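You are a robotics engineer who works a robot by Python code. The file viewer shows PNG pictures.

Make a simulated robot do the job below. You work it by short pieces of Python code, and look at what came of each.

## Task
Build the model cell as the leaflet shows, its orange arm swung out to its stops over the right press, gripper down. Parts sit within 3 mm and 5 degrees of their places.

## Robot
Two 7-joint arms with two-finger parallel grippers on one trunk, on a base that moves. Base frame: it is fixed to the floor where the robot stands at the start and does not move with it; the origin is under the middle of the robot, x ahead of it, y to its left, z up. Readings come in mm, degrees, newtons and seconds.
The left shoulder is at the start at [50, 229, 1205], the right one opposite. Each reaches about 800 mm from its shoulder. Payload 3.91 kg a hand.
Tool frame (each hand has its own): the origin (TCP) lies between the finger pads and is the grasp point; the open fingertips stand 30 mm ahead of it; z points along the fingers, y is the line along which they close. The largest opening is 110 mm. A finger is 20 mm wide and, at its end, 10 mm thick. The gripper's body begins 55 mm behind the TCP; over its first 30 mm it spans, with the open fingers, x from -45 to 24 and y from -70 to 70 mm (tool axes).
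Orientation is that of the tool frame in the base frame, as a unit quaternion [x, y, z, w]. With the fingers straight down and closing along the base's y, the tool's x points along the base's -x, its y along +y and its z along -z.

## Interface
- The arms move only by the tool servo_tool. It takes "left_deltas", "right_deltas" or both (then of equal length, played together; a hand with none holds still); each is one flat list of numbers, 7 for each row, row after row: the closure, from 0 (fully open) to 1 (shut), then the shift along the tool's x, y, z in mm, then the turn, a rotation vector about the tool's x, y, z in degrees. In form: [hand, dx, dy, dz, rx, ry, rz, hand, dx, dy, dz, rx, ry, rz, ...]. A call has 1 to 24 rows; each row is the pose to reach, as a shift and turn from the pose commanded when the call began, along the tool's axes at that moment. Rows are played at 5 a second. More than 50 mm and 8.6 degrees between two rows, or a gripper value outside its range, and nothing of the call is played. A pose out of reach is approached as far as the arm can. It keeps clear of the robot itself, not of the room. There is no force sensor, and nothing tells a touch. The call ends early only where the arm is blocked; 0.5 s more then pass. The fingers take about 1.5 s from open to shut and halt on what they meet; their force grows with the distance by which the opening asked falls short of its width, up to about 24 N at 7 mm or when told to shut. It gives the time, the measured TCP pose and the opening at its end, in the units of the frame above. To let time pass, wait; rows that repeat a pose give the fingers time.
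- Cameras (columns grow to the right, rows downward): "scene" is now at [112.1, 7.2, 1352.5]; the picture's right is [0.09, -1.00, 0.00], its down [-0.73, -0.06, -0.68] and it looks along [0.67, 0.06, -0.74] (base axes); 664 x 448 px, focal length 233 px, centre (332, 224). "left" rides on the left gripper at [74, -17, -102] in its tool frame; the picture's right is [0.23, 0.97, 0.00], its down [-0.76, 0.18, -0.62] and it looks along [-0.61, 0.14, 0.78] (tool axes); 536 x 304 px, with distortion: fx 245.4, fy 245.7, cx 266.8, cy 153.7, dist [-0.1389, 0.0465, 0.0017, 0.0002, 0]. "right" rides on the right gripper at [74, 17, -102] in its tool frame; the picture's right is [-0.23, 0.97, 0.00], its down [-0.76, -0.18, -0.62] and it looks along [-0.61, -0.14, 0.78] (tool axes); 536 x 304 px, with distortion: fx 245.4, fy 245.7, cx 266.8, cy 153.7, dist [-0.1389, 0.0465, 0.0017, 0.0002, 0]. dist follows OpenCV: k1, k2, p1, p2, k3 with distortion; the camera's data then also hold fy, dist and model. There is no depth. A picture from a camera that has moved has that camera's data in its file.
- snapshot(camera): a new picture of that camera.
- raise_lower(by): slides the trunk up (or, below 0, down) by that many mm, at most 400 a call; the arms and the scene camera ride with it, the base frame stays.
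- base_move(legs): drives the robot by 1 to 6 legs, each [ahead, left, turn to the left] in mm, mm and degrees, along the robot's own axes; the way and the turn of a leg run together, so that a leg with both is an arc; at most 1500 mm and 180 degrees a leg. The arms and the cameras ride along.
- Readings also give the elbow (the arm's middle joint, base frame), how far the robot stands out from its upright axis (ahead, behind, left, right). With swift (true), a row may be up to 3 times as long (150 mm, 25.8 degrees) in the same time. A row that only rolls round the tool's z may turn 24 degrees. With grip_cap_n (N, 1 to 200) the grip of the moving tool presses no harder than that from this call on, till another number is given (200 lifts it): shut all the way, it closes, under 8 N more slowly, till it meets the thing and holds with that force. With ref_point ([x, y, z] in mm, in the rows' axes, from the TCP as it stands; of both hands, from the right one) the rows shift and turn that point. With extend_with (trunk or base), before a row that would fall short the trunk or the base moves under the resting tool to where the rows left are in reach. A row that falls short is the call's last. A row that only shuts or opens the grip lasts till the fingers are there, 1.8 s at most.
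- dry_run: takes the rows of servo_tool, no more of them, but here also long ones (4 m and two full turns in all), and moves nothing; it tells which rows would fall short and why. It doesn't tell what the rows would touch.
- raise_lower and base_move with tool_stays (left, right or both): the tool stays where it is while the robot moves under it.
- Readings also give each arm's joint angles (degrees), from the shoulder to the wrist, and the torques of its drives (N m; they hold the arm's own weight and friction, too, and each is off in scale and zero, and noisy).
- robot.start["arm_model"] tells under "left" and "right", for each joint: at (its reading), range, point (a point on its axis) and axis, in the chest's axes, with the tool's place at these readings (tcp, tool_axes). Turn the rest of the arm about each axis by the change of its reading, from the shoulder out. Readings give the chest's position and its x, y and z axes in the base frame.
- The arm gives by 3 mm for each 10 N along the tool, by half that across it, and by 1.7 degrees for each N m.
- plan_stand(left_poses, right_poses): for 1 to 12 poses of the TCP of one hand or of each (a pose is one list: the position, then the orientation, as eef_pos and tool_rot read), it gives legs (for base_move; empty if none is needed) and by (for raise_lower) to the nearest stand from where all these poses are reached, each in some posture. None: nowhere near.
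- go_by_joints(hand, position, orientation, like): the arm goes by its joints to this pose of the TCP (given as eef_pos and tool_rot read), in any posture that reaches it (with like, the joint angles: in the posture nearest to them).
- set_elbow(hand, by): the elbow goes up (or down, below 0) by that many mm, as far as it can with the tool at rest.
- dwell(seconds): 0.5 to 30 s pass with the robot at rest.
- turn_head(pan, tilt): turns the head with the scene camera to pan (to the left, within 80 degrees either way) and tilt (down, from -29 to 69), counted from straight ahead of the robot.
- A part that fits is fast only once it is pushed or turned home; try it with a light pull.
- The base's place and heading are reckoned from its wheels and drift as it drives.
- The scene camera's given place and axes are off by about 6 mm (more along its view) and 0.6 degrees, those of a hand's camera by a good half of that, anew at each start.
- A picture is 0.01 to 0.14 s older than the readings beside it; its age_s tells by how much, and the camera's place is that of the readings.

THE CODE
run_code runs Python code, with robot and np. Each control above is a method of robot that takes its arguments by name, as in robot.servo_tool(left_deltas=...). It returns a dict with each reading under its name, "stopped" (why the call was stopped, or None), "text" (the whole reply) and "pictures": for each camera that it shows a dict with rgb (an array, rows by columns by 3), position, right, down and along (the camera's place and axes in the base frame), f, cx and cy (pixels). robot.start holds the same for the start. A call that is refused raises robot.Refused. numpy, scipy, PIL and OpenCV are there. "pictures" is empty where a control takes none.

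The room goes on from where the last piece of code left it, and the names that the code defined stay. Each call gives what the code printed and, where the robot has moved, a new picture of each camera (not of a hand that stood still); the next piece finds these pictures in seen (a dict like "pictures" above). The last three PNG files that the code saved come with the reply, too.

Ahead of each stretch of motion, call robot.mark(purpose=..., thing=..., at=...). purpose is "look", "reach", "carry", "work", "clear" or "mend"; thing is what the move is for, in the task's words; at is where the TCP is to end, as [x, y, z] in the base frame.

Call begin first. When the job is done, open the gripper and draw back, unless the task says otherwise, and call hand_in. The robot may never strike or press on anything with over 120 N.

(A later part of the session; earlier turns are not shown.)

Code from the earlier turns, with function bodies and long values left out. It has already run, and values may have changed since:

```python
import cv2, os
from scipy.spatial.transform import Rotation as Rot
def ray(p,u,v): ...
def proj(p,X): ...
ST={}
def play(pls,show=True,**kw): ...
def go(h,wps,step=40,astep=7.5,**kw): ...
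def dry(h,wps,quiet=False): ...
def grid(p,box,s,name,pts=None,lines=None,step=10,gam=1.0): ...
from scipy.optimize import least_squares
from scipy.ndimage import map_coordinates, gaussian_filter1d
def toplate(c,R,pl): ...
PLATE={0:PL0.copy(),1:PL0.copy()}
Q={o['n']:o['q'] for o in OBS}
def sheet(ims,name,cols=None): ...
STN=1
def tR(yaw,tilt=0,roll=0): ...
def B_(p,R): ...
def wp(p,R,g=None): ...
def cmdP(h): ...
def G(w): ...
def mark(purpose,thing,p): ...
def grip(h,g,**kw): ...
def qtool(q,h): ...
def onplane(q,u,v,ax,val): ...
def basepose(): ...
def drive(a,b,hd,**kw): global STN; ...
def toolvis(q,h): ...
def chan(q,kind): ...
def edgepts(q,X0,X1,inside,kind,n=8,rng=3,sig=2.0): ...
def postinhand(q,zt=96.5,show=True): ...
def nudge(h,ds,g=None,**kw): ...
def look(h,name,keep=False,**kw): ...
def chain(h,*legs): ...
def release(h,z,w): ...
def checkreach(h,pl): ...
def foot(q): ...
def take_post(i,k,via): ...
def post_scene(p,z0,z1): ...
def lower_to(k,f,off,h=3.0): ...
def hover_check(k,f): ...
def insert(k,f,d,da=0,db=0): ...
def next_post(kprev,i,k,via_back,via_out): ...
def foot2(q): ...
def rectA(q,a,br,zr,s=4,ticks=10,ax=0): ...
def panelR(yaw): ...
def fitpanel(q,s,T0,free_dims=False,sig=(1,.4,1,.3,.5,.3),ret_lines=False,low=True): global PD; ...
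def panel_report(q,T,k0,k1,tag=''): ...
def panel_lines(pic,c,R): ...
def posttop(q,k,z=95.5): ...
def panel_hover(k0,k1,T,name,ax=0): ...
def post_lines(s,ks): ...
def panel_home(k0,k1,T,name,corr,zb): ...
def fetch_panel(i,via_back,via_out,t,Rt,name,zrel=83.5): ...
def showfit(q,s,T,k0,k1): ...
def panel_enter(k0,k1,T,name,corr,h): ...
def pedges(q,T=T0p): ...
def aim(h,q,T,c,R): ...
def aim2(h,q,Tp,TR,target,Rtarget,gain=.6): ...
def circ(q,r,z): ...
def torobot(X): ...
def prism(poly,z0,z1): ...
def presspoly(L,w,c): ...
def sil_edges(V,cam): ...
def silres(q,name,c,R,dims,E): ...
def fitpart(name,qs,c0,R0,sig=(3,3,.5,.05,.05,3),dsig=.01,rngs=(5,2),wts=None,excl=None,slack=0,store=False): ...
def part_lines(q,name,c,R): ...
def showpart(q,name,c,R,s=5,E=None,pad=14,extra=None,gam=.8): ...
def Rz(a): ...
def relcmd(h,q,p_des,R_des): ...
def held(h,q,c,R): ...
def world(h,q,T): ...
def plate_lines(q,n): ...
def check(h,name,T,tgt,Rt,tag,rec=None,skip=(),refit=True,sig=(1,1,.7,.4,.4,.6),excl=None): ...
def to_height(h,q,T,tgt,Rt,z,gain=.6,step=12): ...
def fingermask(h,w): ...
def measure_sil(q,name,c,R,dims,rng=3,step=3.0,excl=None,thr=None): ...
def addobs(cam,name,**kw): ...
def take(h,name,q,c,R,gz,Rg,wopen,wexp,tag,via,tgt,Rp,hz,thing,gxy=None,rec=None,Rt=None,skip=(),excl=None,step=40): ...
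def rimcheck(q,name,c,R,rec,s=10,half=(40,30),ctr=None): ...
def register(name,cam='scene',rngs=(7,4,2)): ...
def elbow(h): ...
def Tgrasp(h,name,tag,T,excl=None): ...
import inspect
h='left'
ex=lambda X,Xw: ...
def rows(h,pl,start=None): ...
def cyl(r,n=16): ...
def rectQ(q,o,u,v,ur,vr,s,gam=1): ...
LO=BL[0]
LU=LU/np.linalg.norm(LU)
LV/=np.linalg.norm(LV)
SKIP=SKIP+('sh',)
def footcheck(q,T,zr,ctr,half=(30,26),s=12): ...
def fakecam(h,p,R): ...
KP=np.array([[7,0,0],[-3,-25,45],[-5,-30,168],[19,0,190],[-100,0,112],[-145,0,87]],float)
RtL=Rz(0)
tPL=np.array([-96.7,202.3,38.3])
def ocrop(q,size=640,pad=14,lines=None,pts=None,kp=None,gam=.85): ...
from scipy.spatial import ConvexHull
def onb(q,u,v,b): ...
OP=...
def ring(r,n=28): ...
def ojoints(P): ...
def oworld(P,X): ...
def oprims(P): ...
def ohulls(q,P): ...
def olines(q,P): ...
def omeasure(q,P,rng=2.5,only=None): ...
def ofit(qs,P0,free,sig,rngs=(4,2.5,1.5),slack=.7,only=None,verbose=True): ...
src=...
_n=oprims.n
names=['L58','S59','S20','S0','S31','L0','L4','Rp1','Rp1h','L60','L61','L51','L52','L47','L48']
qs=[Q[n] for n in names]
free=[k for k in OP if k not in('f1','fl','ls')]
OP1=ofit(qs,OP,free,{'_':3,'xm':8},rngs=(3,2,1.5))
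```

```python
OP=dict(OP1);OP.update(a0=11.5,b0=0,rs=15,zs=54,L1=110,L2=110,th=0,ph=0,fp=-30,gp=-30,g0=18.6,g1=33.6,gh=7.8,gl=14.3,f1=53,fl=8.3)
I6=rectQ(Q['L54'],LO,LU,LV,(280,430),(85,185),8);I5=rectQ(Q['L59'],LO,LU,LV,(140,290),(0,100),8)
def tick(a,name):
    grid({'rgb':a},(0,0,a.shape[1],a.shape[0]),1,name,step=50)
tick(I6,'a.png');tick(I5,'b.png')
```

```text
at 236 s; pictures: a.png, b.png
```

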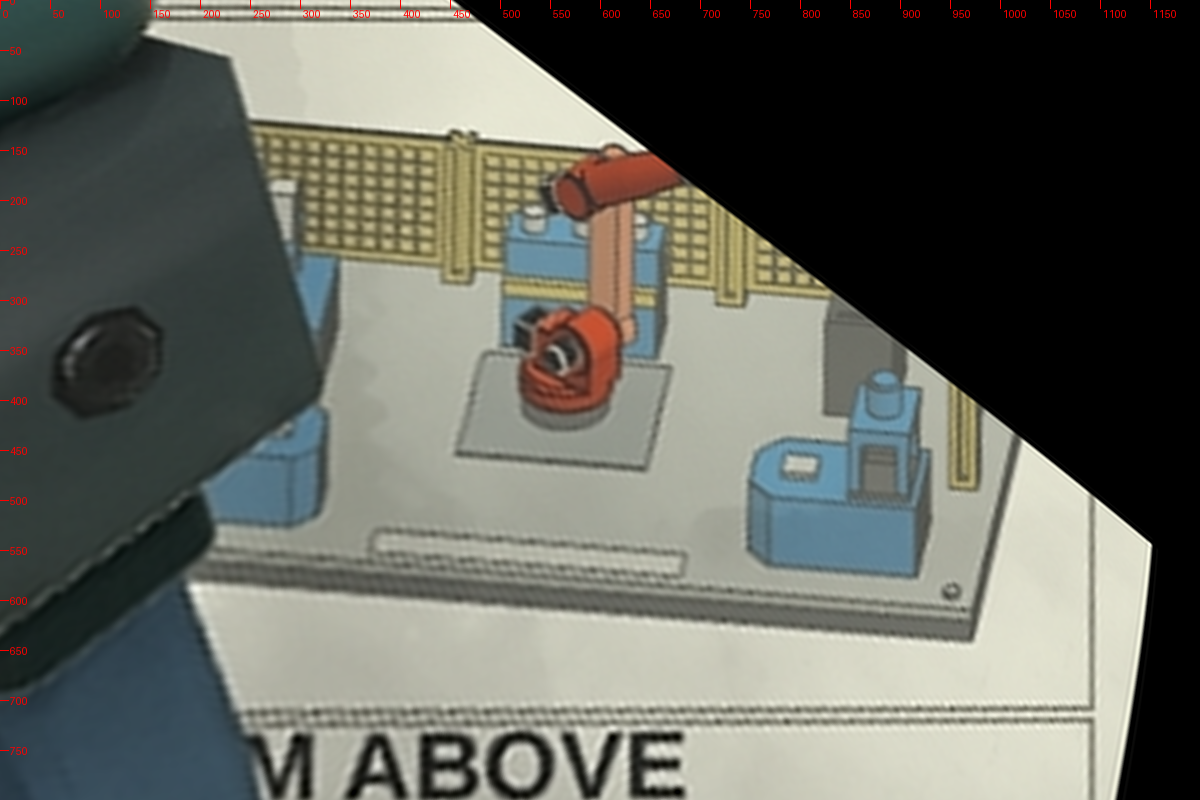

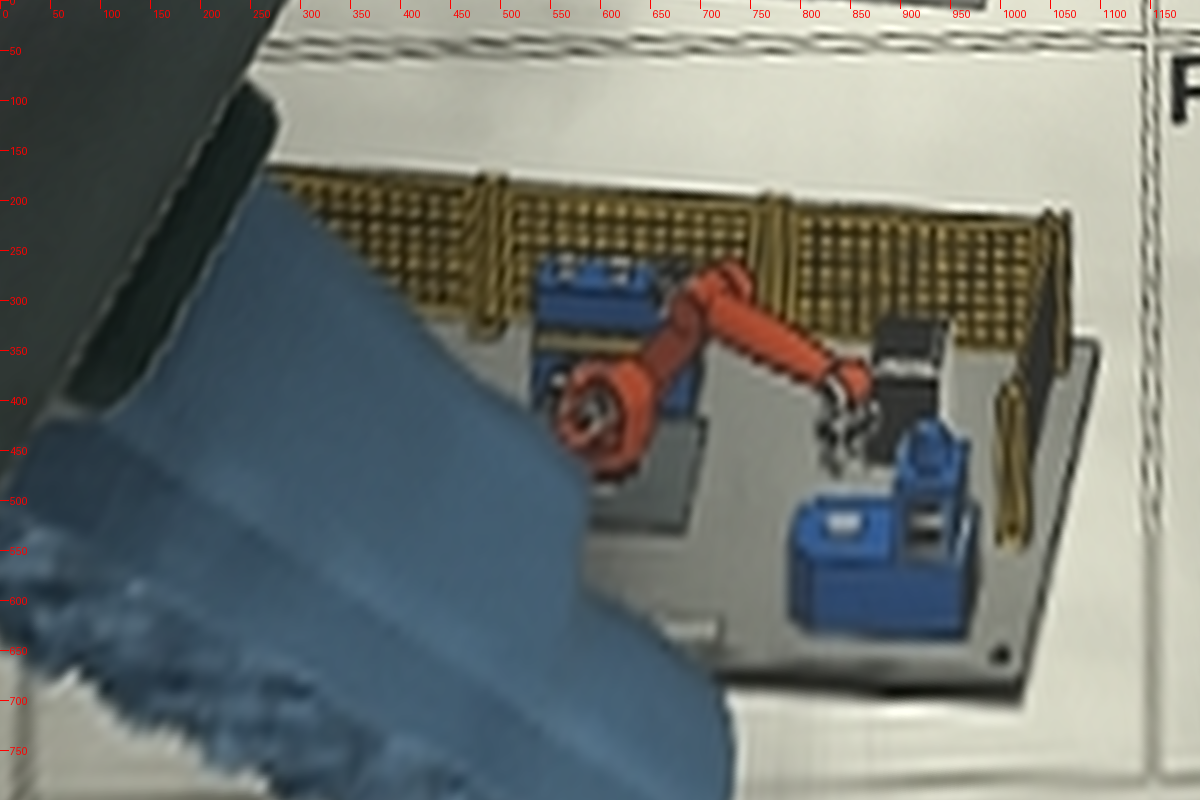

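```python
X=np.array([[131.4,80,95.5],[131.4,-80,95.5],[131.4,-240,95.5],[-28.5,-240,95.5],[131.4,80,0],[-28.5,-240,0],[-96.6,-154,49],[-97,-202,114.6],[-125.5,-224.5,0]])
U=np.array([[491,178],[775,199],[1057,217],[1012,390],[487,331],[1010,540],[843,521],[931,433],[961,636]],float)
A5=np.linalg.lstsq(np.c_[X,np.ones(len(X))],U,rcond=None)[0];print(A5.round(3),(np.c_[X,np.ones(len(X))]@A5-U).round(1))
def aff(A,P):
    out=[]
    for k,(V,c) in oprims(P).items():
        u=np.c_[V,np.ones(len(V))]@A;u=u[ConvexHull(u).vertices];out.append((np.vstack([u,u[:1]]),'lime'))
    return out
ims=[]
for fp in(-10,-5,0):
    P=dict(OP,th=55,ph=35,fp=fp,gp=-90);ims.append(grid({'rgb':I5},(540,230,920,560),1.5,None,lines=aff(A5,P),step=50))
I6b=rectQ(Q['L2'],LO,LU,LV,(280,430),(85,185),8)
sheet(ims,'a.png');tick(I6b,'b.png')
```

```text
[[  0.26  -1.07]
 [ -1.77  -0.12]
 [  0.04  -1.55]
 [594.84 478.15]] [[ 0.1  2.3]
 [-1.4  0.4]
 [-0.8  1.6]
 [ 2.6 -0.5]
 [ 0.7 -2.9]
 [ 1.3 -2.6]
 [ 0.4  3. ]
 [-0.6 -4.4]
 [-2.3  3.2]]
at 236 s; pictures: a.png, b.png
```

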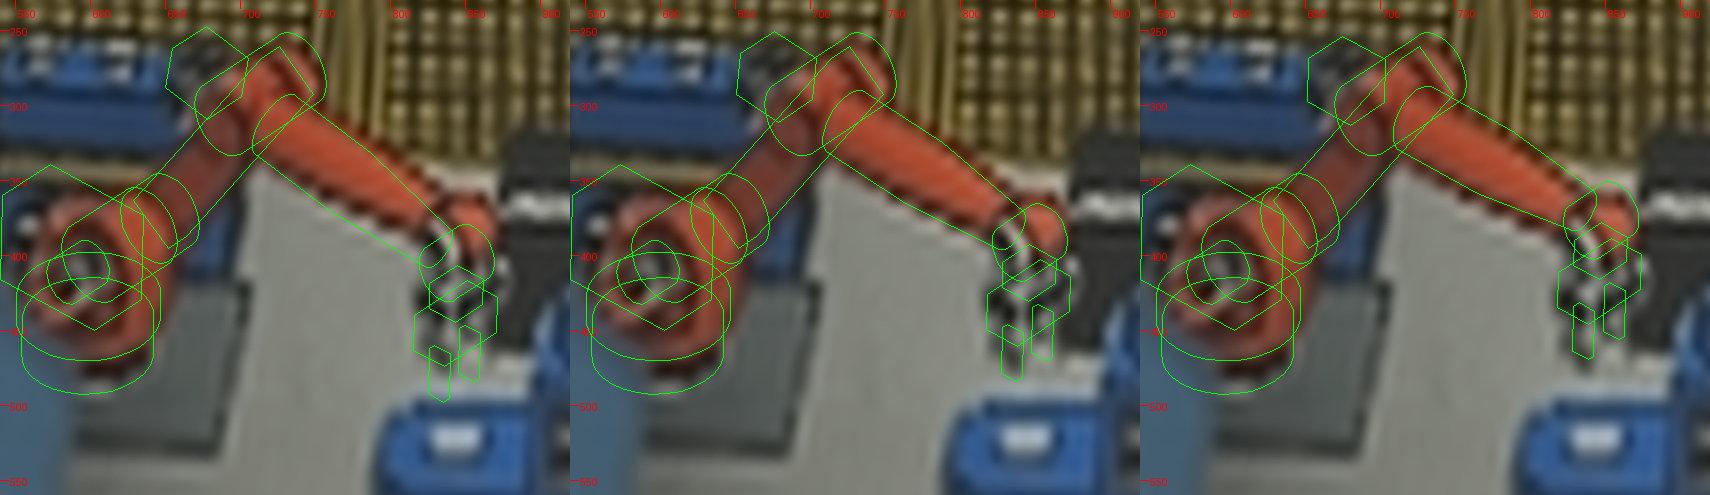

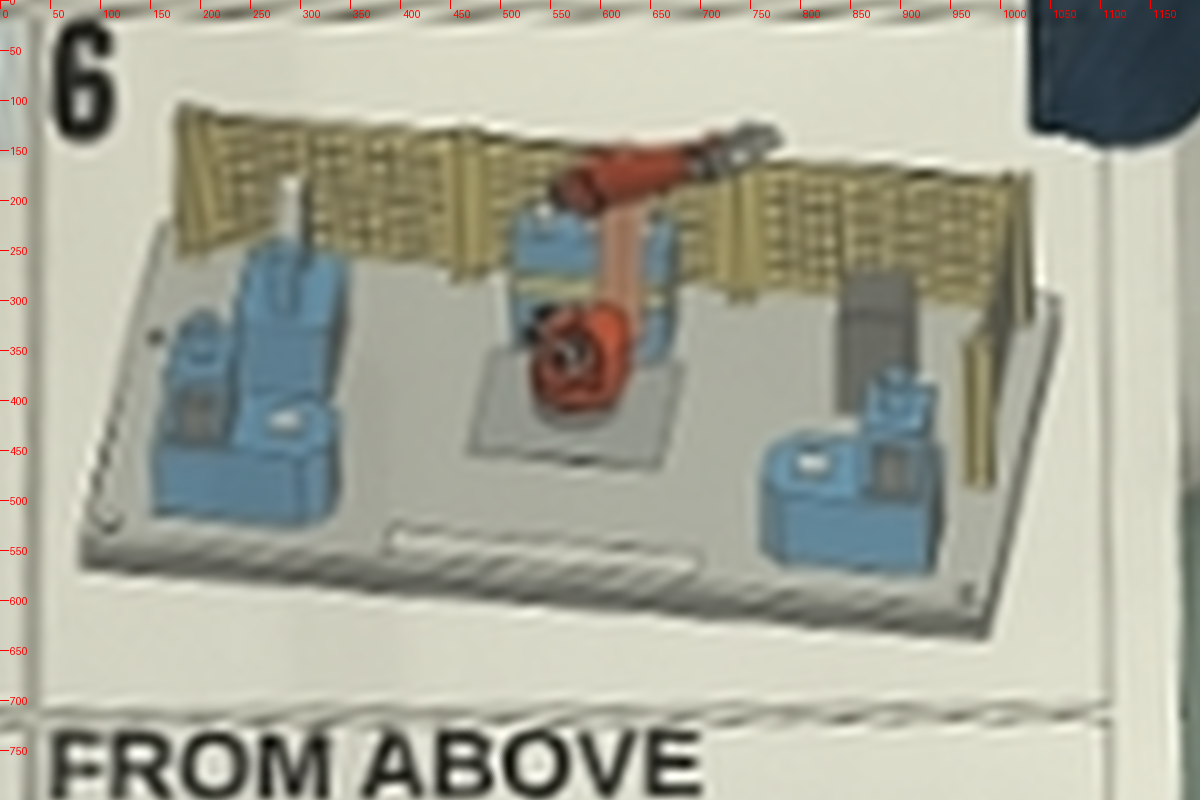

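```python
print(robot.start['arm_model']['left']['range'])
def pose(th,el,wr,sh=0): return dict(OP,th=th,ph=sh,fp=-30+el-sh,gp=-30+el-sh-wr)
def blockgrip(P,dl=55,off=10):
    S,E,W=ojoints(P);g=np.radians(P['gp']);ps=np.radians(P['gp']-dl)
    B=W+26.1*np.array([np.cos(g),np.sin(g)])-off*np.array([np.cos(ps),np.sin(ps)])
    return oworld(P,[B[0],0,B[1]])[0],tR(180+P['th'],P['gp']-dl+90)
for dl in(55,62):
    seq=[(0,0,0),(18,22,0),(37,44,0),(56,66,0),(56,66,25),(56,66,50),(56,66,75),(56,66,95)]
    W_=[wp([-96,202,165],tR(-180,20)),wp([-115,20,175],tR(-180,5))]+[wp(*blockgrip(pose(*s),dl)) for s in seq]
    print(dl,[blockgrip(pose(*s),dl)[0].round() for s in(seq[0],seq[3],seq[-1])]);dry(h,W_)
    dry(h,W_+[wp(*blockgrip(pose(55,65,92,s),dl)) for s in(12,24,36)])
```

```text
[[-66.0, 170.0], [-23.0, 147.0], [-147.0, 147.0], [2.0, 144.0], [-164.0, 164.0], [-115.0, 115.0], [-172.0, 172.0]]
55 [array([-120.,    0.,  106.]), array([-53., -96., 247.]), array([ -56., -101.,  215.])]
every row is in reach
left hand would fall short: row 13 (row 13: joint 2, 6 at its end (1 is at the shoulder); short by 38.0 mm and 11.0 degrees; no clear posture reaches the last pose from here; it does with the base 0.0 mm ahead and -100.0 to the left; it does with the tool turned by [-24.0, -1.0, -18.0] degrees about the base axes; with extend_with the robot looks for a place from which the rows are in reach)
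62 [array([-122.,    0.,  106.]), array([-53., -96., 248.]), array([ -57., -102.,  215.])]
every row is in reach
left hand would fall short: row 12, 13 (row 12: joint 2, 6 at its end (1 is at the shoulder); short by 14.0 mm and 4.0 degrees; no clear posture reaches the last pose from here; it does with the base 0.0 mm ahead and -100.0 to the left; it does with the tool turned by [-23.0, 1.0, -19.0] degrees about the base axes; with extend_with the robot looks for a place from which the rows are in reach)
at 236 s; pictures: scene
```

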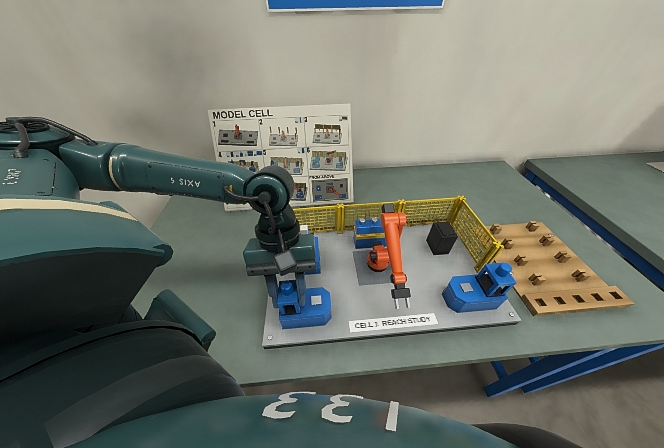

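```python
p0,R0=cmdP(h)
gB,RB=blockgrip(pose(0,0,0));hov=gB-52*RB.apply([0,0,1])
mark('clear','second press head',p0+[0,0,65])
release(h,94.5,58);p0,R0=cmdP(h)
play({h:chain(h,([wp(p0+[0,0,20],R0)],10,False),([wp(p0+[0,0,60],R0)],20,False))},show=False)
mark('reach',"orange arm's gripper",hov)
go(h,[wp([-100,165,178],tR(-180,18)),wp([-113,25,180],tR(-180,7),G(56)),wp(hov,RB)],42)
q,p,R_=look(h,'L63',skip=SKIP,keep=False)
s=addobs('scene','S63',skip=SKIP,keep=False)
P1=ofit([q],OP,['th','fp','gp','g0','g1','gl','gh'],{'_':2},rngs=(3,1.5))
sheet([ocrop(q,700,pad=22,lines=olines(q,P1),kp=KP[4:]),showpart(s,'head',tPL,RtL,5)],'a.png')
```

```text
left at [ 481.5  -83.2 1030.8] err [-1.  -1.4  1.1] ang 0.2 w 56.7 j [95.2, 33.7, -93.7, 118.2, -82.6, 84.4, -56.5] t 239.7
L63 left edges 168 med 0.13 dpos(plate) [-0.16 -0.07 -0.98] drot [0.18 0.11 0.07]
  tool [-117.58   -1.13  157.56] vis-cmd [-1.62 -1.13 -0.15] meas-cmd [-1.28 -1.16  1.09] rot [0.02 0.05 0.06]
S63 scene edges 226 med 0.13 dpos(plate) [ 0.05 -0.11 -0.07] drot [-0.02 -0.01 -0.02]
th=0.2(0.1) fp=-26.4(0.7) gp=-30.8(1.8) g0=17.9(0.5) g1=32.4(0.4) gl=14.1(0.2) gh=8.3(1.1)
n [137] med [0.13] slide [-0.  -0.  -0.9]
at 240 s; pictures: scene, left, a.png
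```

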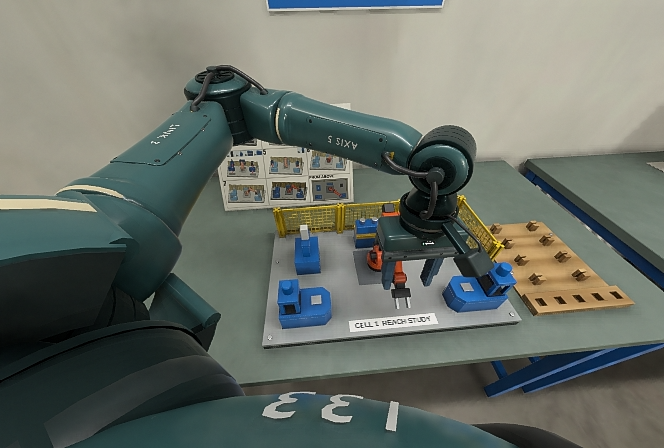

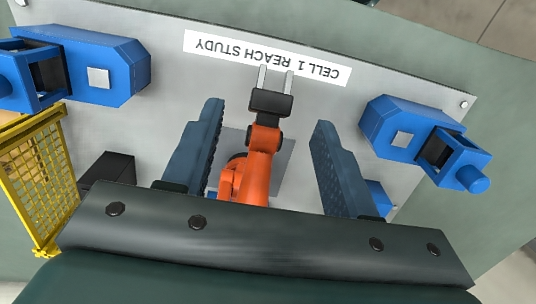

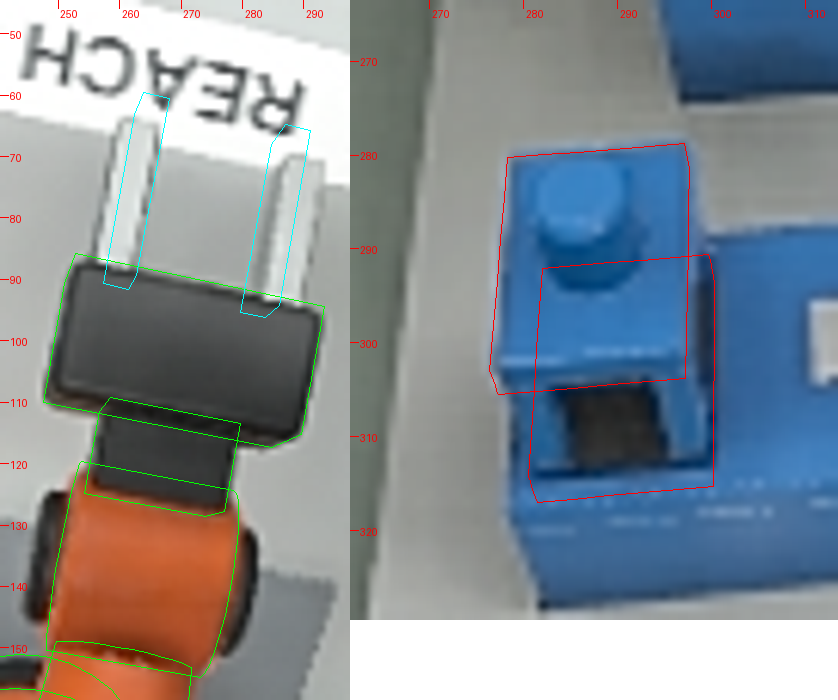

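```python
src2=src.replace("out['upper']=","out['wdisc']=(cl(W,P['Rwd'],-P['lwd'],P['lwd']),'d');out['upper']=")
exec(src2);OP.update(Rwd=8,lwd=11.5,fl=9.5,f1=52);oprims.n={k:([] if len(v)==8 else [1]) for k,(v,c) in oprims(OP).items()}
qs2=[q,Q['L58'],Q['L0'],Q['S59'],Q['S63'],Q['L4'],Q['Rp1'],Q['S0']]
P2=ofit(qs2,OP,['th','fp','gp','L2','g0','g1','gl','gh','nl','nh','Rw','lw','Rwd','lwd','rf1','rfm','xm','rf0'],{'_':2},rngs=(2.5,1.5))
print(oworld(P2,[[ojoints(P2)[2][0],0,ojoints(P2)[2][1]]]),blockgrip(P2)[0],gB)
sheet([ocrop(q,700,pad=32,lines=olines(q,P2),kp=KP[4:],pts=[e for _,e,_ in ofit.Es[0]]),ocrop(Q['L58'],700,pad=22,lines=olines(Q['L58'],P2),kp=KP[4:])],'a.png')
```

```text
th=-0.1(0.1) fp=-29.9(0.1) gp=-30.8(0.5) L2=109.9(0.2) g0=18.5(0.2) g1=33.7(0.2) gl=14.6(0.1) gh=8.1(0.3) nl=7.9(0.2) nh=6.2(0.6) Rw=10.5(0.2) lw=9.5(0.2) Rwd=7.8(0.2) lwd=12.6(0.1) rf1=8.4(0.1) rfm=12.3(0.3) xm=54.2(2.0) rf0=12.9(0.1)
n [142, 174, 88, 80, 44, 120, 128, 80] med [0.13, 0.14, 0.15, 0.14, 0.14, 0.16, 0.16, 0.23] slide [ 0.1 -0.1 -1.2  0.4 -0.7 -0.1 -0.2  0.5 -0.2 -0.3  0.1 -0.3 -0.3  0.1 -0.3 -0.4  0.7  0.5  0.7  0.3  0.1 -0.6  0.6 -0.6]
[[-98.76   0.17 109.25]] [-120.44    0.2   105.85] [-120.49    0.    105.91]
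at 240 s; pictures: a.png
```

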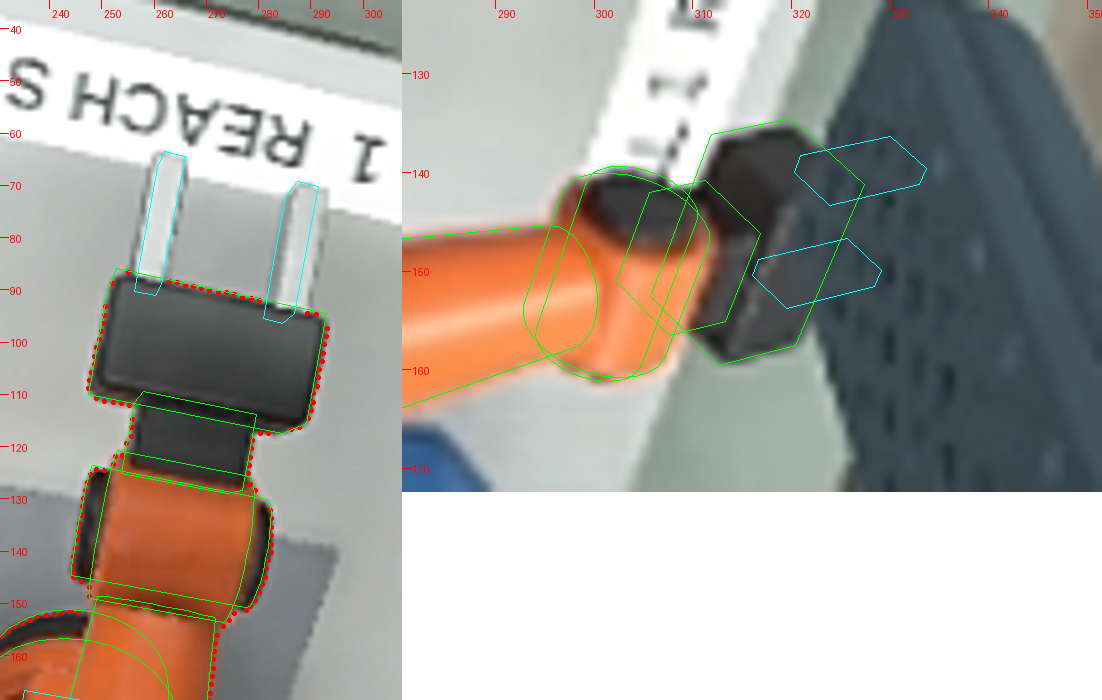

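```python
OP=dict(P2);OP.update(th=0,fp=-30,gp=-30,L2=110)
gB,RB=blockgrip(pose(0,0,0))
pv,Rv=toolvis(q,h);pc,Rc=cmdP(h);corr=.7*(pc-pv);print(corr)
mark('reach',"orange arm's gripper",gB)
go(h,[wp(gB+corr,RB,G(48))],step=22);grip(h,1.0)
def ostate(tag,P0,free=('th','ph','fp','gp'),only=None,usehand=True,sig=2,show=True):
    q,p,R_=look(h,'L'+tag,skip=SKIP,keep=False);s=addobs('scene','S'+tag,skip=SKIP,keep=False)
    P=ofit([s,q] if usehand else [s],P0,list(free),{'_':sig},rngs=(3,2,1.5),only=only)
    print('  joints: turret %.1f shoulder %.1f elbow %.1f wrist %.1f'%(P['th'],P['ph'],P['fp']+30+P['ph'],P['fp']-P['gp']),'| my elbow',elbow(h) if False else toplate(ST[h+'_elbow'],Rot.identity(),PLATE[STN])[0],'tq',ST[h+'_joint torques'])
    if show:
        kp=np.vstack([V for k,(V,c) in oprims(P).items() if k in('base','ehub','motor','f1','f2','whub')]);kp2=np.vstack([V for k,(V,c) in oprims(P).items() if k in('f1','f2','whub')])
        sheet([ocrop(s,760,pad=10,lines=olines(s,P),kp=kp,pts=[e for _,e,_ in ofit.Es[0]]),ocrop(q,760,pad=50,lines=olines(q,P),kp=kp2,pts=[e for _,e,_ in ofit.Es[-1]] if usehand else None)],'a.png')
    return P,q,p,R_
P,q,p,R_=ostate('64',OP)
print('TCP - ideal',p-gB, 'tool rot',np.degrees((RB.inv()*R_).as_rotvec()))
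```

```text
[1.13 0.79 0.11]
left at [477.4 -82.7 978.3] err [-1.7 -1.   0.3] ang 0.2 w 48.2 j [90.3, 32.9, -98.9, 118.0, -89.9, 79.3, -55.8] t 241.2
left at [477.4 -82.8 978.3] err [-1.7 -1.1  0.3] ang 0.2 w 29.6 j [90.3, 32.9, -98.9, 118.0, -89.9, 79.3, -55.8] t 241.9
L64 left edges 118 med 0.06 dpos(plate) [ 0.05 -0.64 -0.2 ] drot [ 0.05 -0.05  0.11]
  tool [-120.93   -0.59  105.89] vis-cmd [-1.57 -1.38 -0.13] meas-cmd [-1.84 -0.81  0.28] rot [ 0.03 -0.08  0.13]
S64 scene edges 224 med 0.13 dpos(plate) [-0.28  0.02 -0.19] drot [ 0.03  0.   -0.02]
th=0.2(0.2) ph=-0.2(0.3) fp=-28.9(0.5) gp=-30.3(1.3)
n [37, 49] med [0.22, 0.12] slide [-0.2  0.3  0.  -0.1  0.1 -0.1]
  joints: turret 0.2 shoulder -0.2 elbow 1.0 wrist 1.4 | my elbow [ 47.62 256.51 336.7 ] tq [14.4, -0.1, 4.8, 1.35, 0.15, -0.12, -0.01]
TCP - ideal [-0.43 -0.59 -0.02] tool rot [ 0.03 -0.08  0.13]
at 242 s; pictures: scene, left, a.png
```

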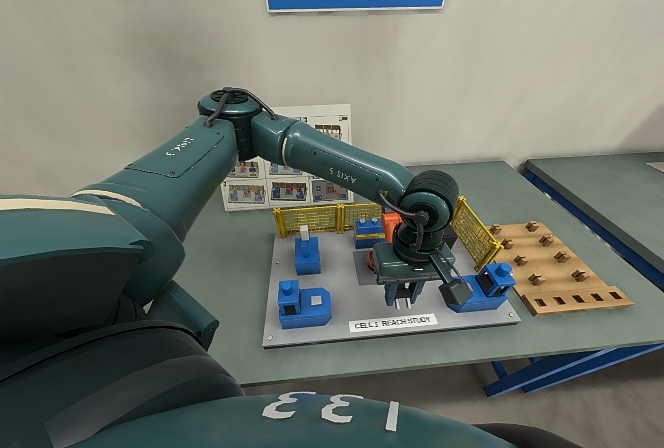

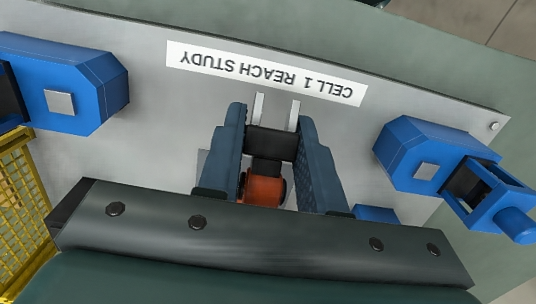

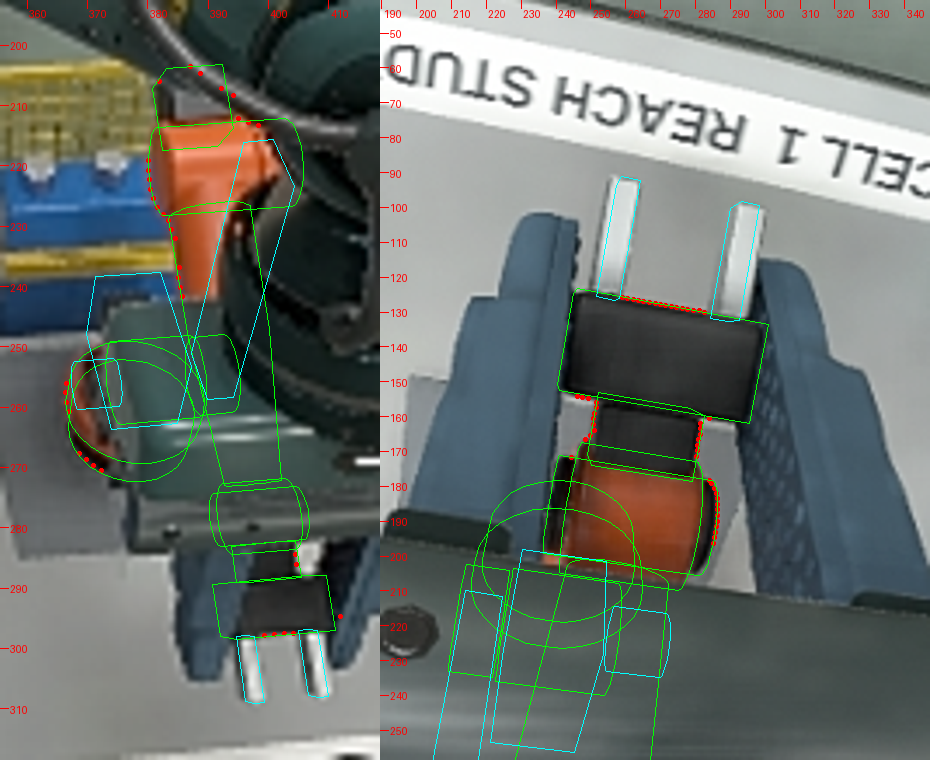

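```python
JC=np.zeros(3)
def jmove(J1,n,corr_=None,ease=True,**kw):
    global JC
    J1=np.array(J1,float);w=np.ones(n)
    if ease and n>3: w[0]=w[-1]=.5
    if ease and n>9: w[0]=w[-1]=.35;w[1]=w[-2]=.7
    pl=[]
    for t in np.cumsum(w)/w.sum():
        p,R=blockgrip(pose(*(JC+t*(J1-JC))));pl.append(B_(p+corr,R)+(1.0,))
    JC=J1;return play({h:pl},**kw)
def handj(p,R):
    """joint values that the hand's pose implies if the block has not slipped"""
    f=lambda x:np.r_[blockgrip(pose(*x))[0]-p,np.degrees((blockgrip(pose(*x))[1].inv()*R).as_rotvec())*[.3,2,.3]]
    so=least_squares(f,np.r_[JC,0]);print('  hand implies turret %.1f elbow %.1f wrist %.1f shoulder %.1f'%tuple(so.x),'res',so.fun.round(1));return so.x
mark('work','orange arm',blockgrip(pose(55,65,0))[0])
jmove([3,3.5,0],3)
P,q,p,R_=ostate('65',pose(*JC));handj(p,R_)
```

```text
left at [475.9 -90.1 984.2] err [-1.4 -0.9 -1.1] ang 0.22 w 29.6 j [89.7, 33.0, -97.1, 116.1, -86.5, 78.8, -55.2] t 243.0
L65 left edges 113 med 0.07 dpos(plate) [ 0.52 -0.86  0.1 ] drot [0.1  0.08 0.02]
  tool [-123.72   -7.64  112.46] vis-cmd [-1.22 -1.35 -0.81] meas-cmd [-1.5  -0.64 -1.07] rot [-0.13  0.    0.09]
S65 scene edges 228 med 0.13 dpos(plate) [ 0.03 -0.06 -0.02] drot [-0.01 -0.   -0.01]
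th=3.1(0.2) ph=-0.2(0.3) fp=-25.7(0.5) gp=-27.1(1.3)
n [37, 50] med [0.21, 0.11] slide [-0.2  0.2 -0.3 -0.1  0.3 -0.1]
  joints: turret 3.1 shoulder -0.2 elbow 4.1 wrist 1.4 | my elbow [ 49.36 257.11 334.3 ] tq [14.32, 0.07, 5.28, 1.65, 0.34, -0.25, -0.08]
  hand implies turret 3.2 elbow 3.3 wrist -0.4 shoulder 0.2 res [-0.   0.   0.  -0.   0.   0.1]
at 243 s; pictures: scene, left, a.png
```

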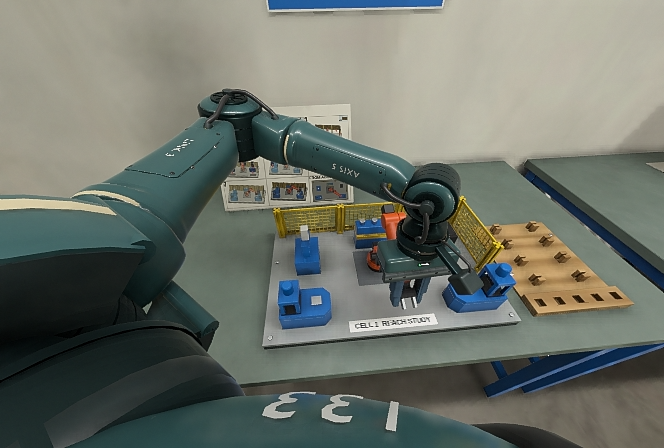

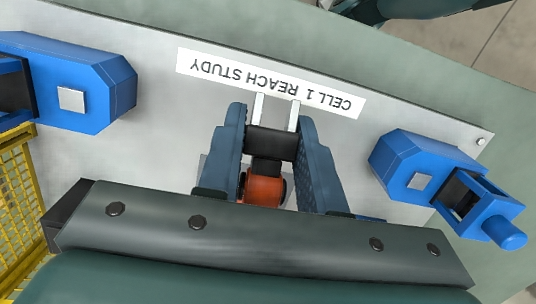

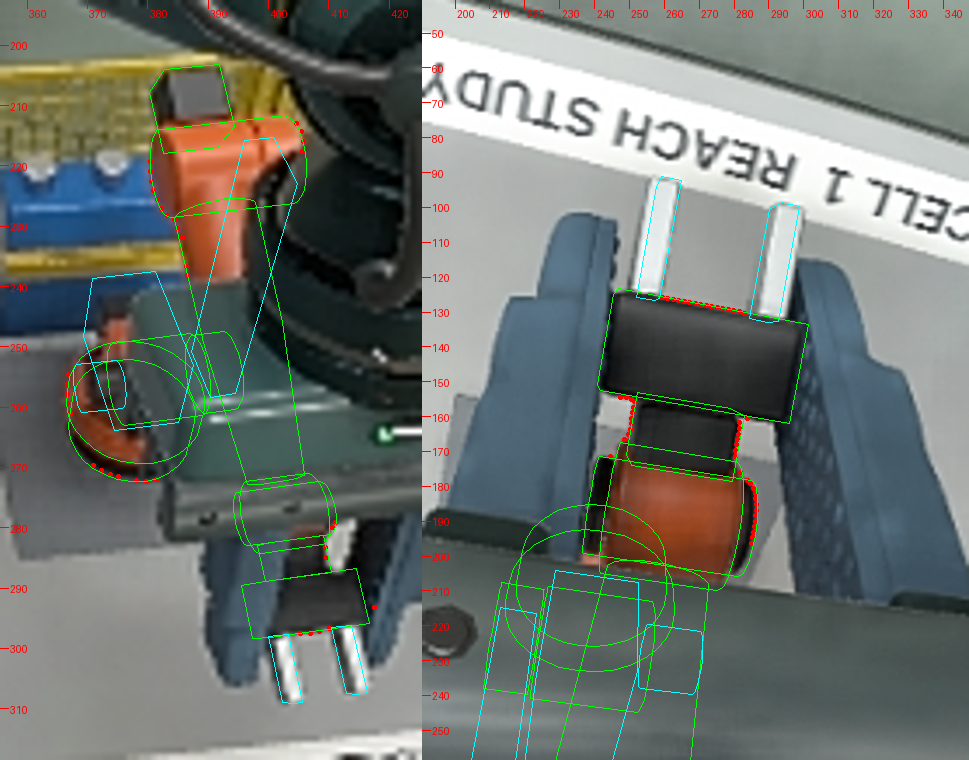

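```python
jmove([51,59,0],18)
P,q,p,R_=ostate('66',pose(*JC));handj(p,R_)
```

```text
left at [ 548.5 -169.  1107.4] err [-0.6 -1.4  0.9] ang 0.47 w 29.6 j [74.2, 46.6, -73.7, 104.4, -55.7, 46.3, -49.5] t 246.9
L66 left edges 12 med 0.04 dpos(plate) [ 0.01  0.5  -0.28] drot [-0.13  0.04  0.01]
  tool [-66.96 -97.01 234.65] vis-cmd [-0.89 -0.62  0.18] meas-cmd [-0.85 -1.3   0.93] rot [-0.03  0.2   0.03]
S66 scene edges 249 med 0.12 dpos(plate) [ 0.09 -0.35 -0.15] drot [-0.03 -0.02 -0.  ]
th=51.2(0.3) ph=-0.0(0.3) fp=29.0(0.4) gp=29.6(1.1)
n [75, 54] med [0.38, 0.2] slide [ 0.2  0.3  0.5 -0.3 -1.2 -0.7]
  joints: turret 51.2 shoulder -0.0 elbow 59.0 wrist -0.6 | my elbow [ 44.39 333.27 283.2 ] tq [15.01, 2.24, 5.4, 1.49, 0.4, -0.52, 0.02]
  hand implies turret 51.0 elbow 59.1 wrist -0.1 shoulder -0.0 res [-0.  0. -0. -0. -0.  0.]
at 247 s; pictures: scene, left, a.png
```

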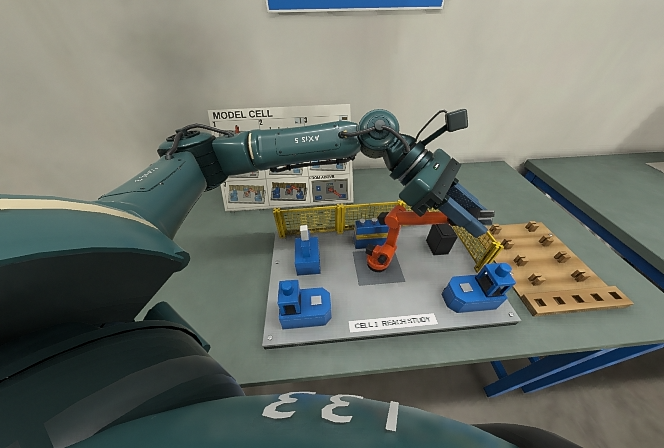

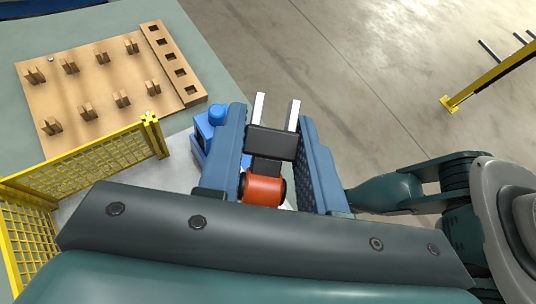

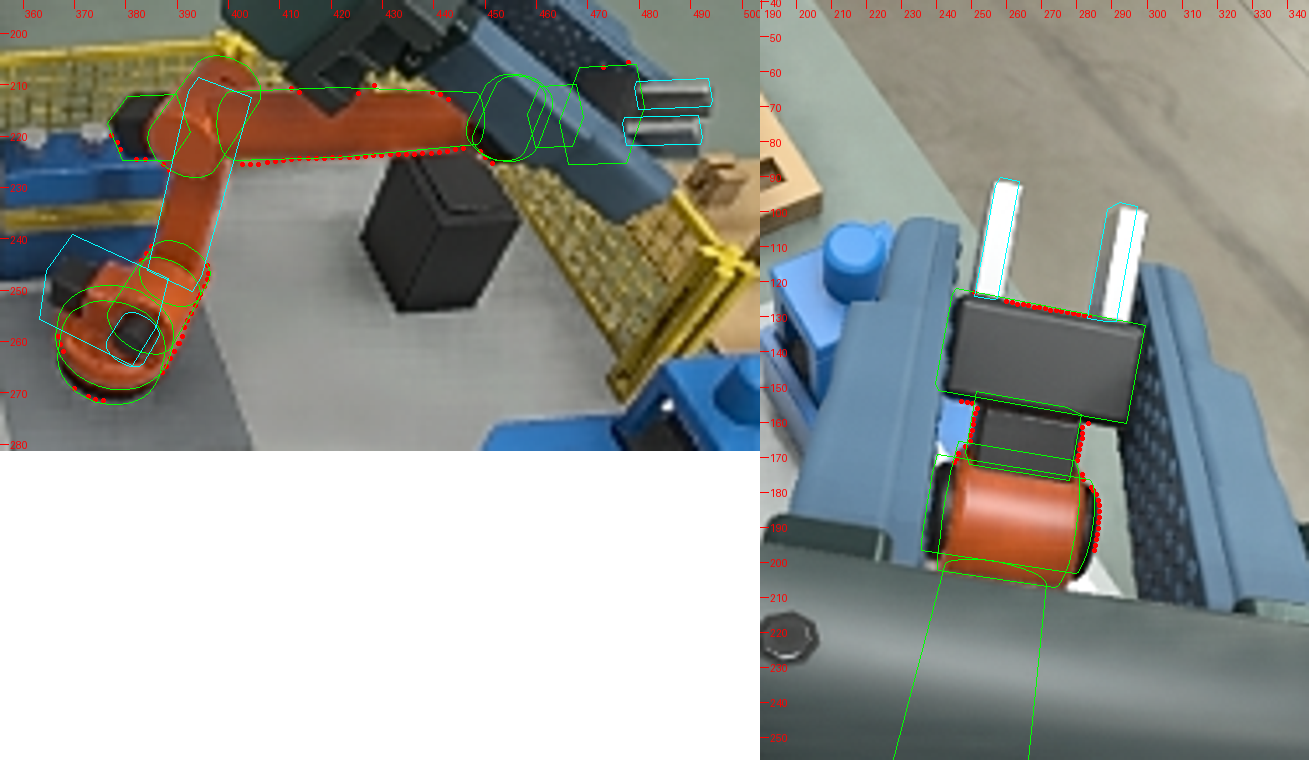

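```python
jmove([55,64.5,0],4)
P,q,p,R_=ostate('67',pose(*JC));handj(p,R_)
```

```text
left at [ 558.5 -166.8 1117.3] err [-1.4 -1.9  0.6] ang 0.18 w 29.6 j [71.1, 48.7, -71.0, 105.6, -53.5, 41.7, -51.0] t 248.0
L67 left edges 4 med 0.02 dpos(plate) [ 0.01  0.51 -0.3 ] drot [-0.11  0.04 -0.03]
  tool [-56.56 -96.9  244.71] vis-cmd [-1.63 -1.19  0.02] meas-cmd [-1.75 -1.63  0.6 ] rot [-0.07  0.04  0.08]
S67 scene edges 247 med 0.13 dpos(plate) [-0.06 -0.45 -0.17] drot [-0.   -0.02  0.02]
th=55.2(0.3) ph=0.0(0.3) fp=35.0(0.5) gp=35.5(1.2)
n [42, 55] med [0.33, 0.18] slide [-0.2  0.4  0.   0.2 -0.6 -0.6]
  joints: turret 55.2 shoulder 0.0 elbow 65.0 wrist -0.5 | my elbow [ 44.81 346.62 275.5 ] tq [13.84, 2.54, 5.66, 1.47, 0.61, -0.47, -0.03]
  hand implies turret 54.9 elbow 64.9 wrist 0.0 shoulder 0.4 res [-0.  0. -0.  0. -0.  0.]
at 248 s; pictures: scene, left, a.png
```

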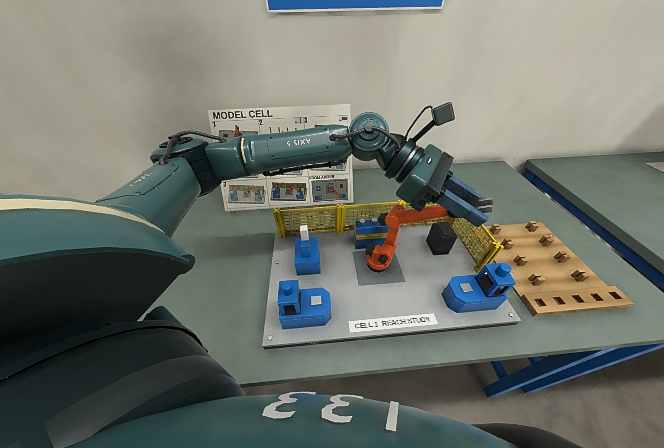

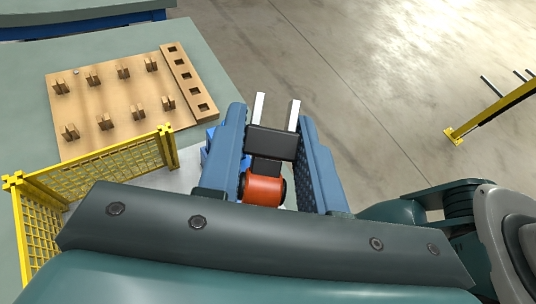

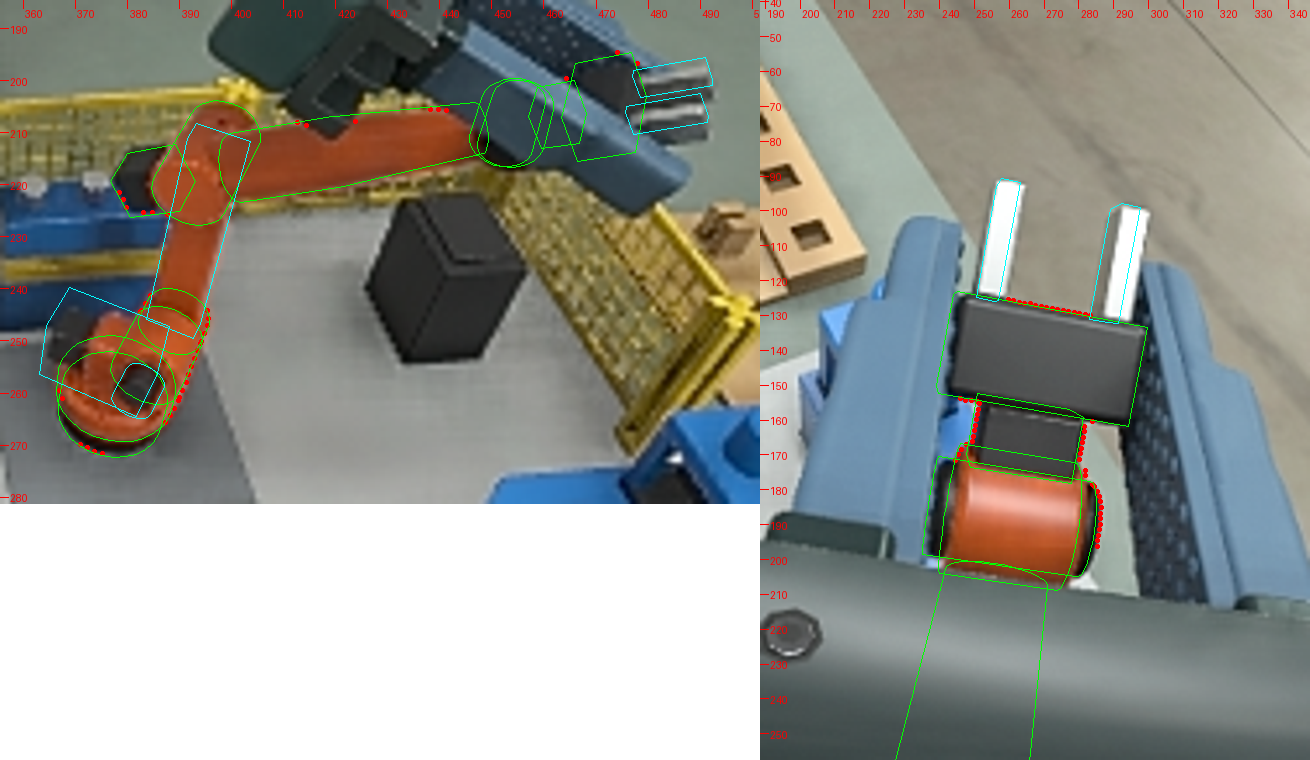

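```python
print(ST.keys());print(robot.start['arm_model']['left'].keys())
tq0=np.array(ST[h+'_joint torques'])
jmove([56.2,65.9,0],2)
P,q,p,R_=ostate('68',pose(*JC));handj(p,R_);print(np.array(ST[h+'_joint torques'])-tq0)
```

```text
dict_keys(['stopped', 'clock', 'left_eef_pos', 'left_tool_rot', 'left_width', 'left_joint angles', 'left_joint torques', 'left_elbow', 'right_eef_pos', 'right_tool_rot', 'right_width', 'right_joint angles', 'right_joint torques', 'right_elbow', 'trunk travel left (down, up)', 'robot x, y, heading', 'stands out', 'chest position', 'chest axes', 'head pan, tilt', 'arm_model', "left joints allow a turn about the tool's z of", 'left hand out of reach, approached as far as the arm can', "right joints allow a turn about the tool's z of"])
dict_keys(['at', 'range', 'point', 'axis', 'slides', 'tcp', 'tool_axes'])
left at [ 559.1 -165.3 1118.4] err [-3.9 -1.3 -0.8] ang 0.81 w 29.6 j [70.1, 49.1, -70.1, 105.8, -52.7, 41.1, -51.8] t 248.8
L68 left edges 3 med 0.07 dpos(plate) [-0.   -0.09  0.06] drot [ 0.02 -0.01  0.01]
  tool [-55.82 -96.28 246.77] vis-cmd [-4.04 -0.85 -0.42] meas-cmd [-4.03 -0.54 -0.78] rot [-0.86 -0.02  0.3 ]
S68 scene edges 247 med 0.12 dpos(plate) [ 0.58 -0.46  0.07] drot [-0.09 -0.03 -0.  ]
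th=58.1(1.1) ph=0.2(0.3) fp=36.2(0.7) gp=35.9(1.8)
n [42, 9] med [0.26, 0.48] slide [-0.2  0.5 -0.3  0.   0.  -0. ]
  joints: turret 58.1 shoulder 0.2 elbow 66.4 wrist 0.3 | my elbow [ 43.97 350.84 270.6 ] tq [16.95, 2.81, 7.03, 0.16, 0.53, -1.32, 0.29]
  hand implies turret 55.0 elbow 66.5 wrist -0.2 shoulder 0.8 res [ 0.  -0.  -0.   0.1 -0.  -0. ]
[ 3.11  0.27  1.37 -1.31 -0.08 -0.85  0.32]
at 249 s; pictures: scene, a.png
```

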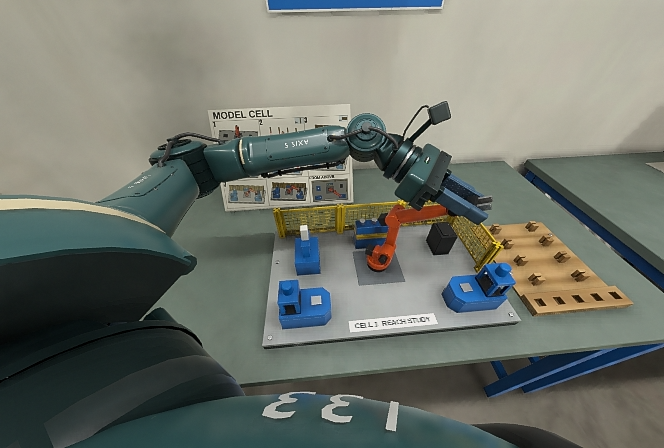

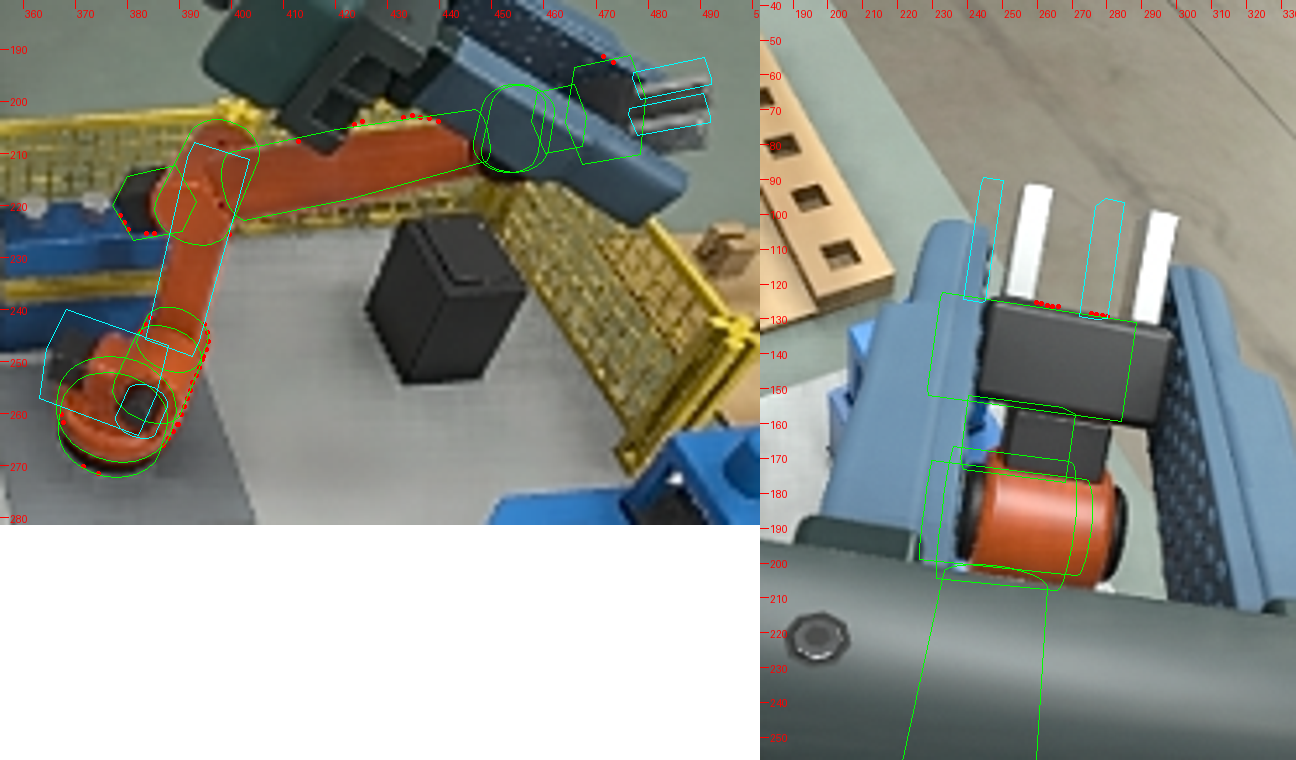

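```python
AM=robot.start['arm_model'][h];print(ST['chest axes'],AM['slides'])
def jac(jd):
    pts=np.array(AM['point'],float);axs=np.array(AM['axis'],float);tcp=np.array(AM['tcp'],float)
    for i in range(7):
        Rr=Rot.from_rotvec(axs[i]*np.radians(jd[i]-AM['at'][i]))
        pts[i+1:]=pts[i]+Rr.apply(pts[i+1:]-pts[i]) if i<6 else pts[i+1:];axs[i+1:]=Rr.apply(axs[i+1:]) if i<6 else axs[i+1:];tcp=pts[i]+Rr.apply(tcp-pts[i])
    C=np.array(ST['chest axes'],float).reshape(3,3).T;Rp=Rz(PLATE[STN][3]).inv().as_matrix()
    Jv=Rp@C@np.cross(axs,(tcp-pts)/1000).T;Jw=Rp@C@axs.T
    return np.vstack([Jv,Jw]),np.array(ST['chest position'])+C@tcp
def wrench(dt,th=55):
    J,t=jac(ST[h+'_joint angles']);w=1/np.array([.6,.6,.4,.4,.15,.15,.08])
    A=np.vstack([J.T*w[:,None],np.diag([.02,.02,.02,4,4,4])]);x=np.linalg.lstsq(A,np.r_[dt*w,np.zeros(6)],rcond=None)[0]
    tt=np.radians(180+th);er=np.array([np.cos(tt),np.sin(tt),0]);et=np.array([-np.sin(tt),np.cos(tt),0])
    print('  hand pushes: out %.1f swing %.1f up %.1f N; moment about swing dir %.2f; res'%(x[:3]@er,x[:3]@et,x[2],x[3:]@et),(dt-J.T@x).round(2));return x
print(jac(ST[h+'_joint angles'])[1],ST[h+'_eef_pos'])
wrench(np.array(ST[h+'_joint torques'])-tq0)
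wrench(tq0-np.array([15.01, 2.24, 5.4, 1.49, 0.4, -0.52, 0.02]))
for tg,J_ in(('66',(51,59,0)),('67',(55,64.5,0)),('68',(55,65,0))):
    P=ofit([Q['S'+tg],Q['L'+tg]],pose(*J_),['th','ph','fp','gp'],{'_':2},rngs=(3,2,1.5))
sheet([grid(Q[n],(370,185,505,235),9,None) for n in('S67','S68')],'a.png',1)
```

```text
[[0.8736, -0.4867, 0.0002], [0.4867, 0.8736, 0.0003], [-0.0004, -0.0002, 1.0]] [False, False, False, False, False, False, False]
[ 558.95 -166.27 1120.2 ] [559.1, -165.3, 1118.4]
  hand pushes: out 1.2 swing 4.2 up 3.8 N; moment about swing dir 0.34; res [ 1.41 -0.1  -0.32  0.09 -0.14  0.05  0.07]
  hand pushes: out -1.3 swing -0.7 up -0.3 N; moment about swing dir -0.23; res [-1.01  0.    0.26 -0.11  0.1  -0.02 -0.04]
th=51.2(0.3) ph=-0.0(0.3) fp=29.0(0.4) gp=29.6(1.1)
n [75, 54] med [0.38, 0.2] slide [ 0.2  0.3  0.5 -0.3 -1.2 -0.7]
th=55.2(0.3) ph=0.0(0.3) fp=35.0(0.5) gp=35.5(1.2)
n [42, 55] med [0.33, 0.18] slide [-0.2  0.4  0.   0.2 -0.6 -0.6]
th=55.1(0.3) ph=0.1(0.3) fp=37.2(0.4) gp=35.3(1.1)
n [41, 55] med [0.26, 0.14] slide [-0.5  0.3 -0.4  0.1  0.5  0.1]
at 249 s; pictures: a.png
```

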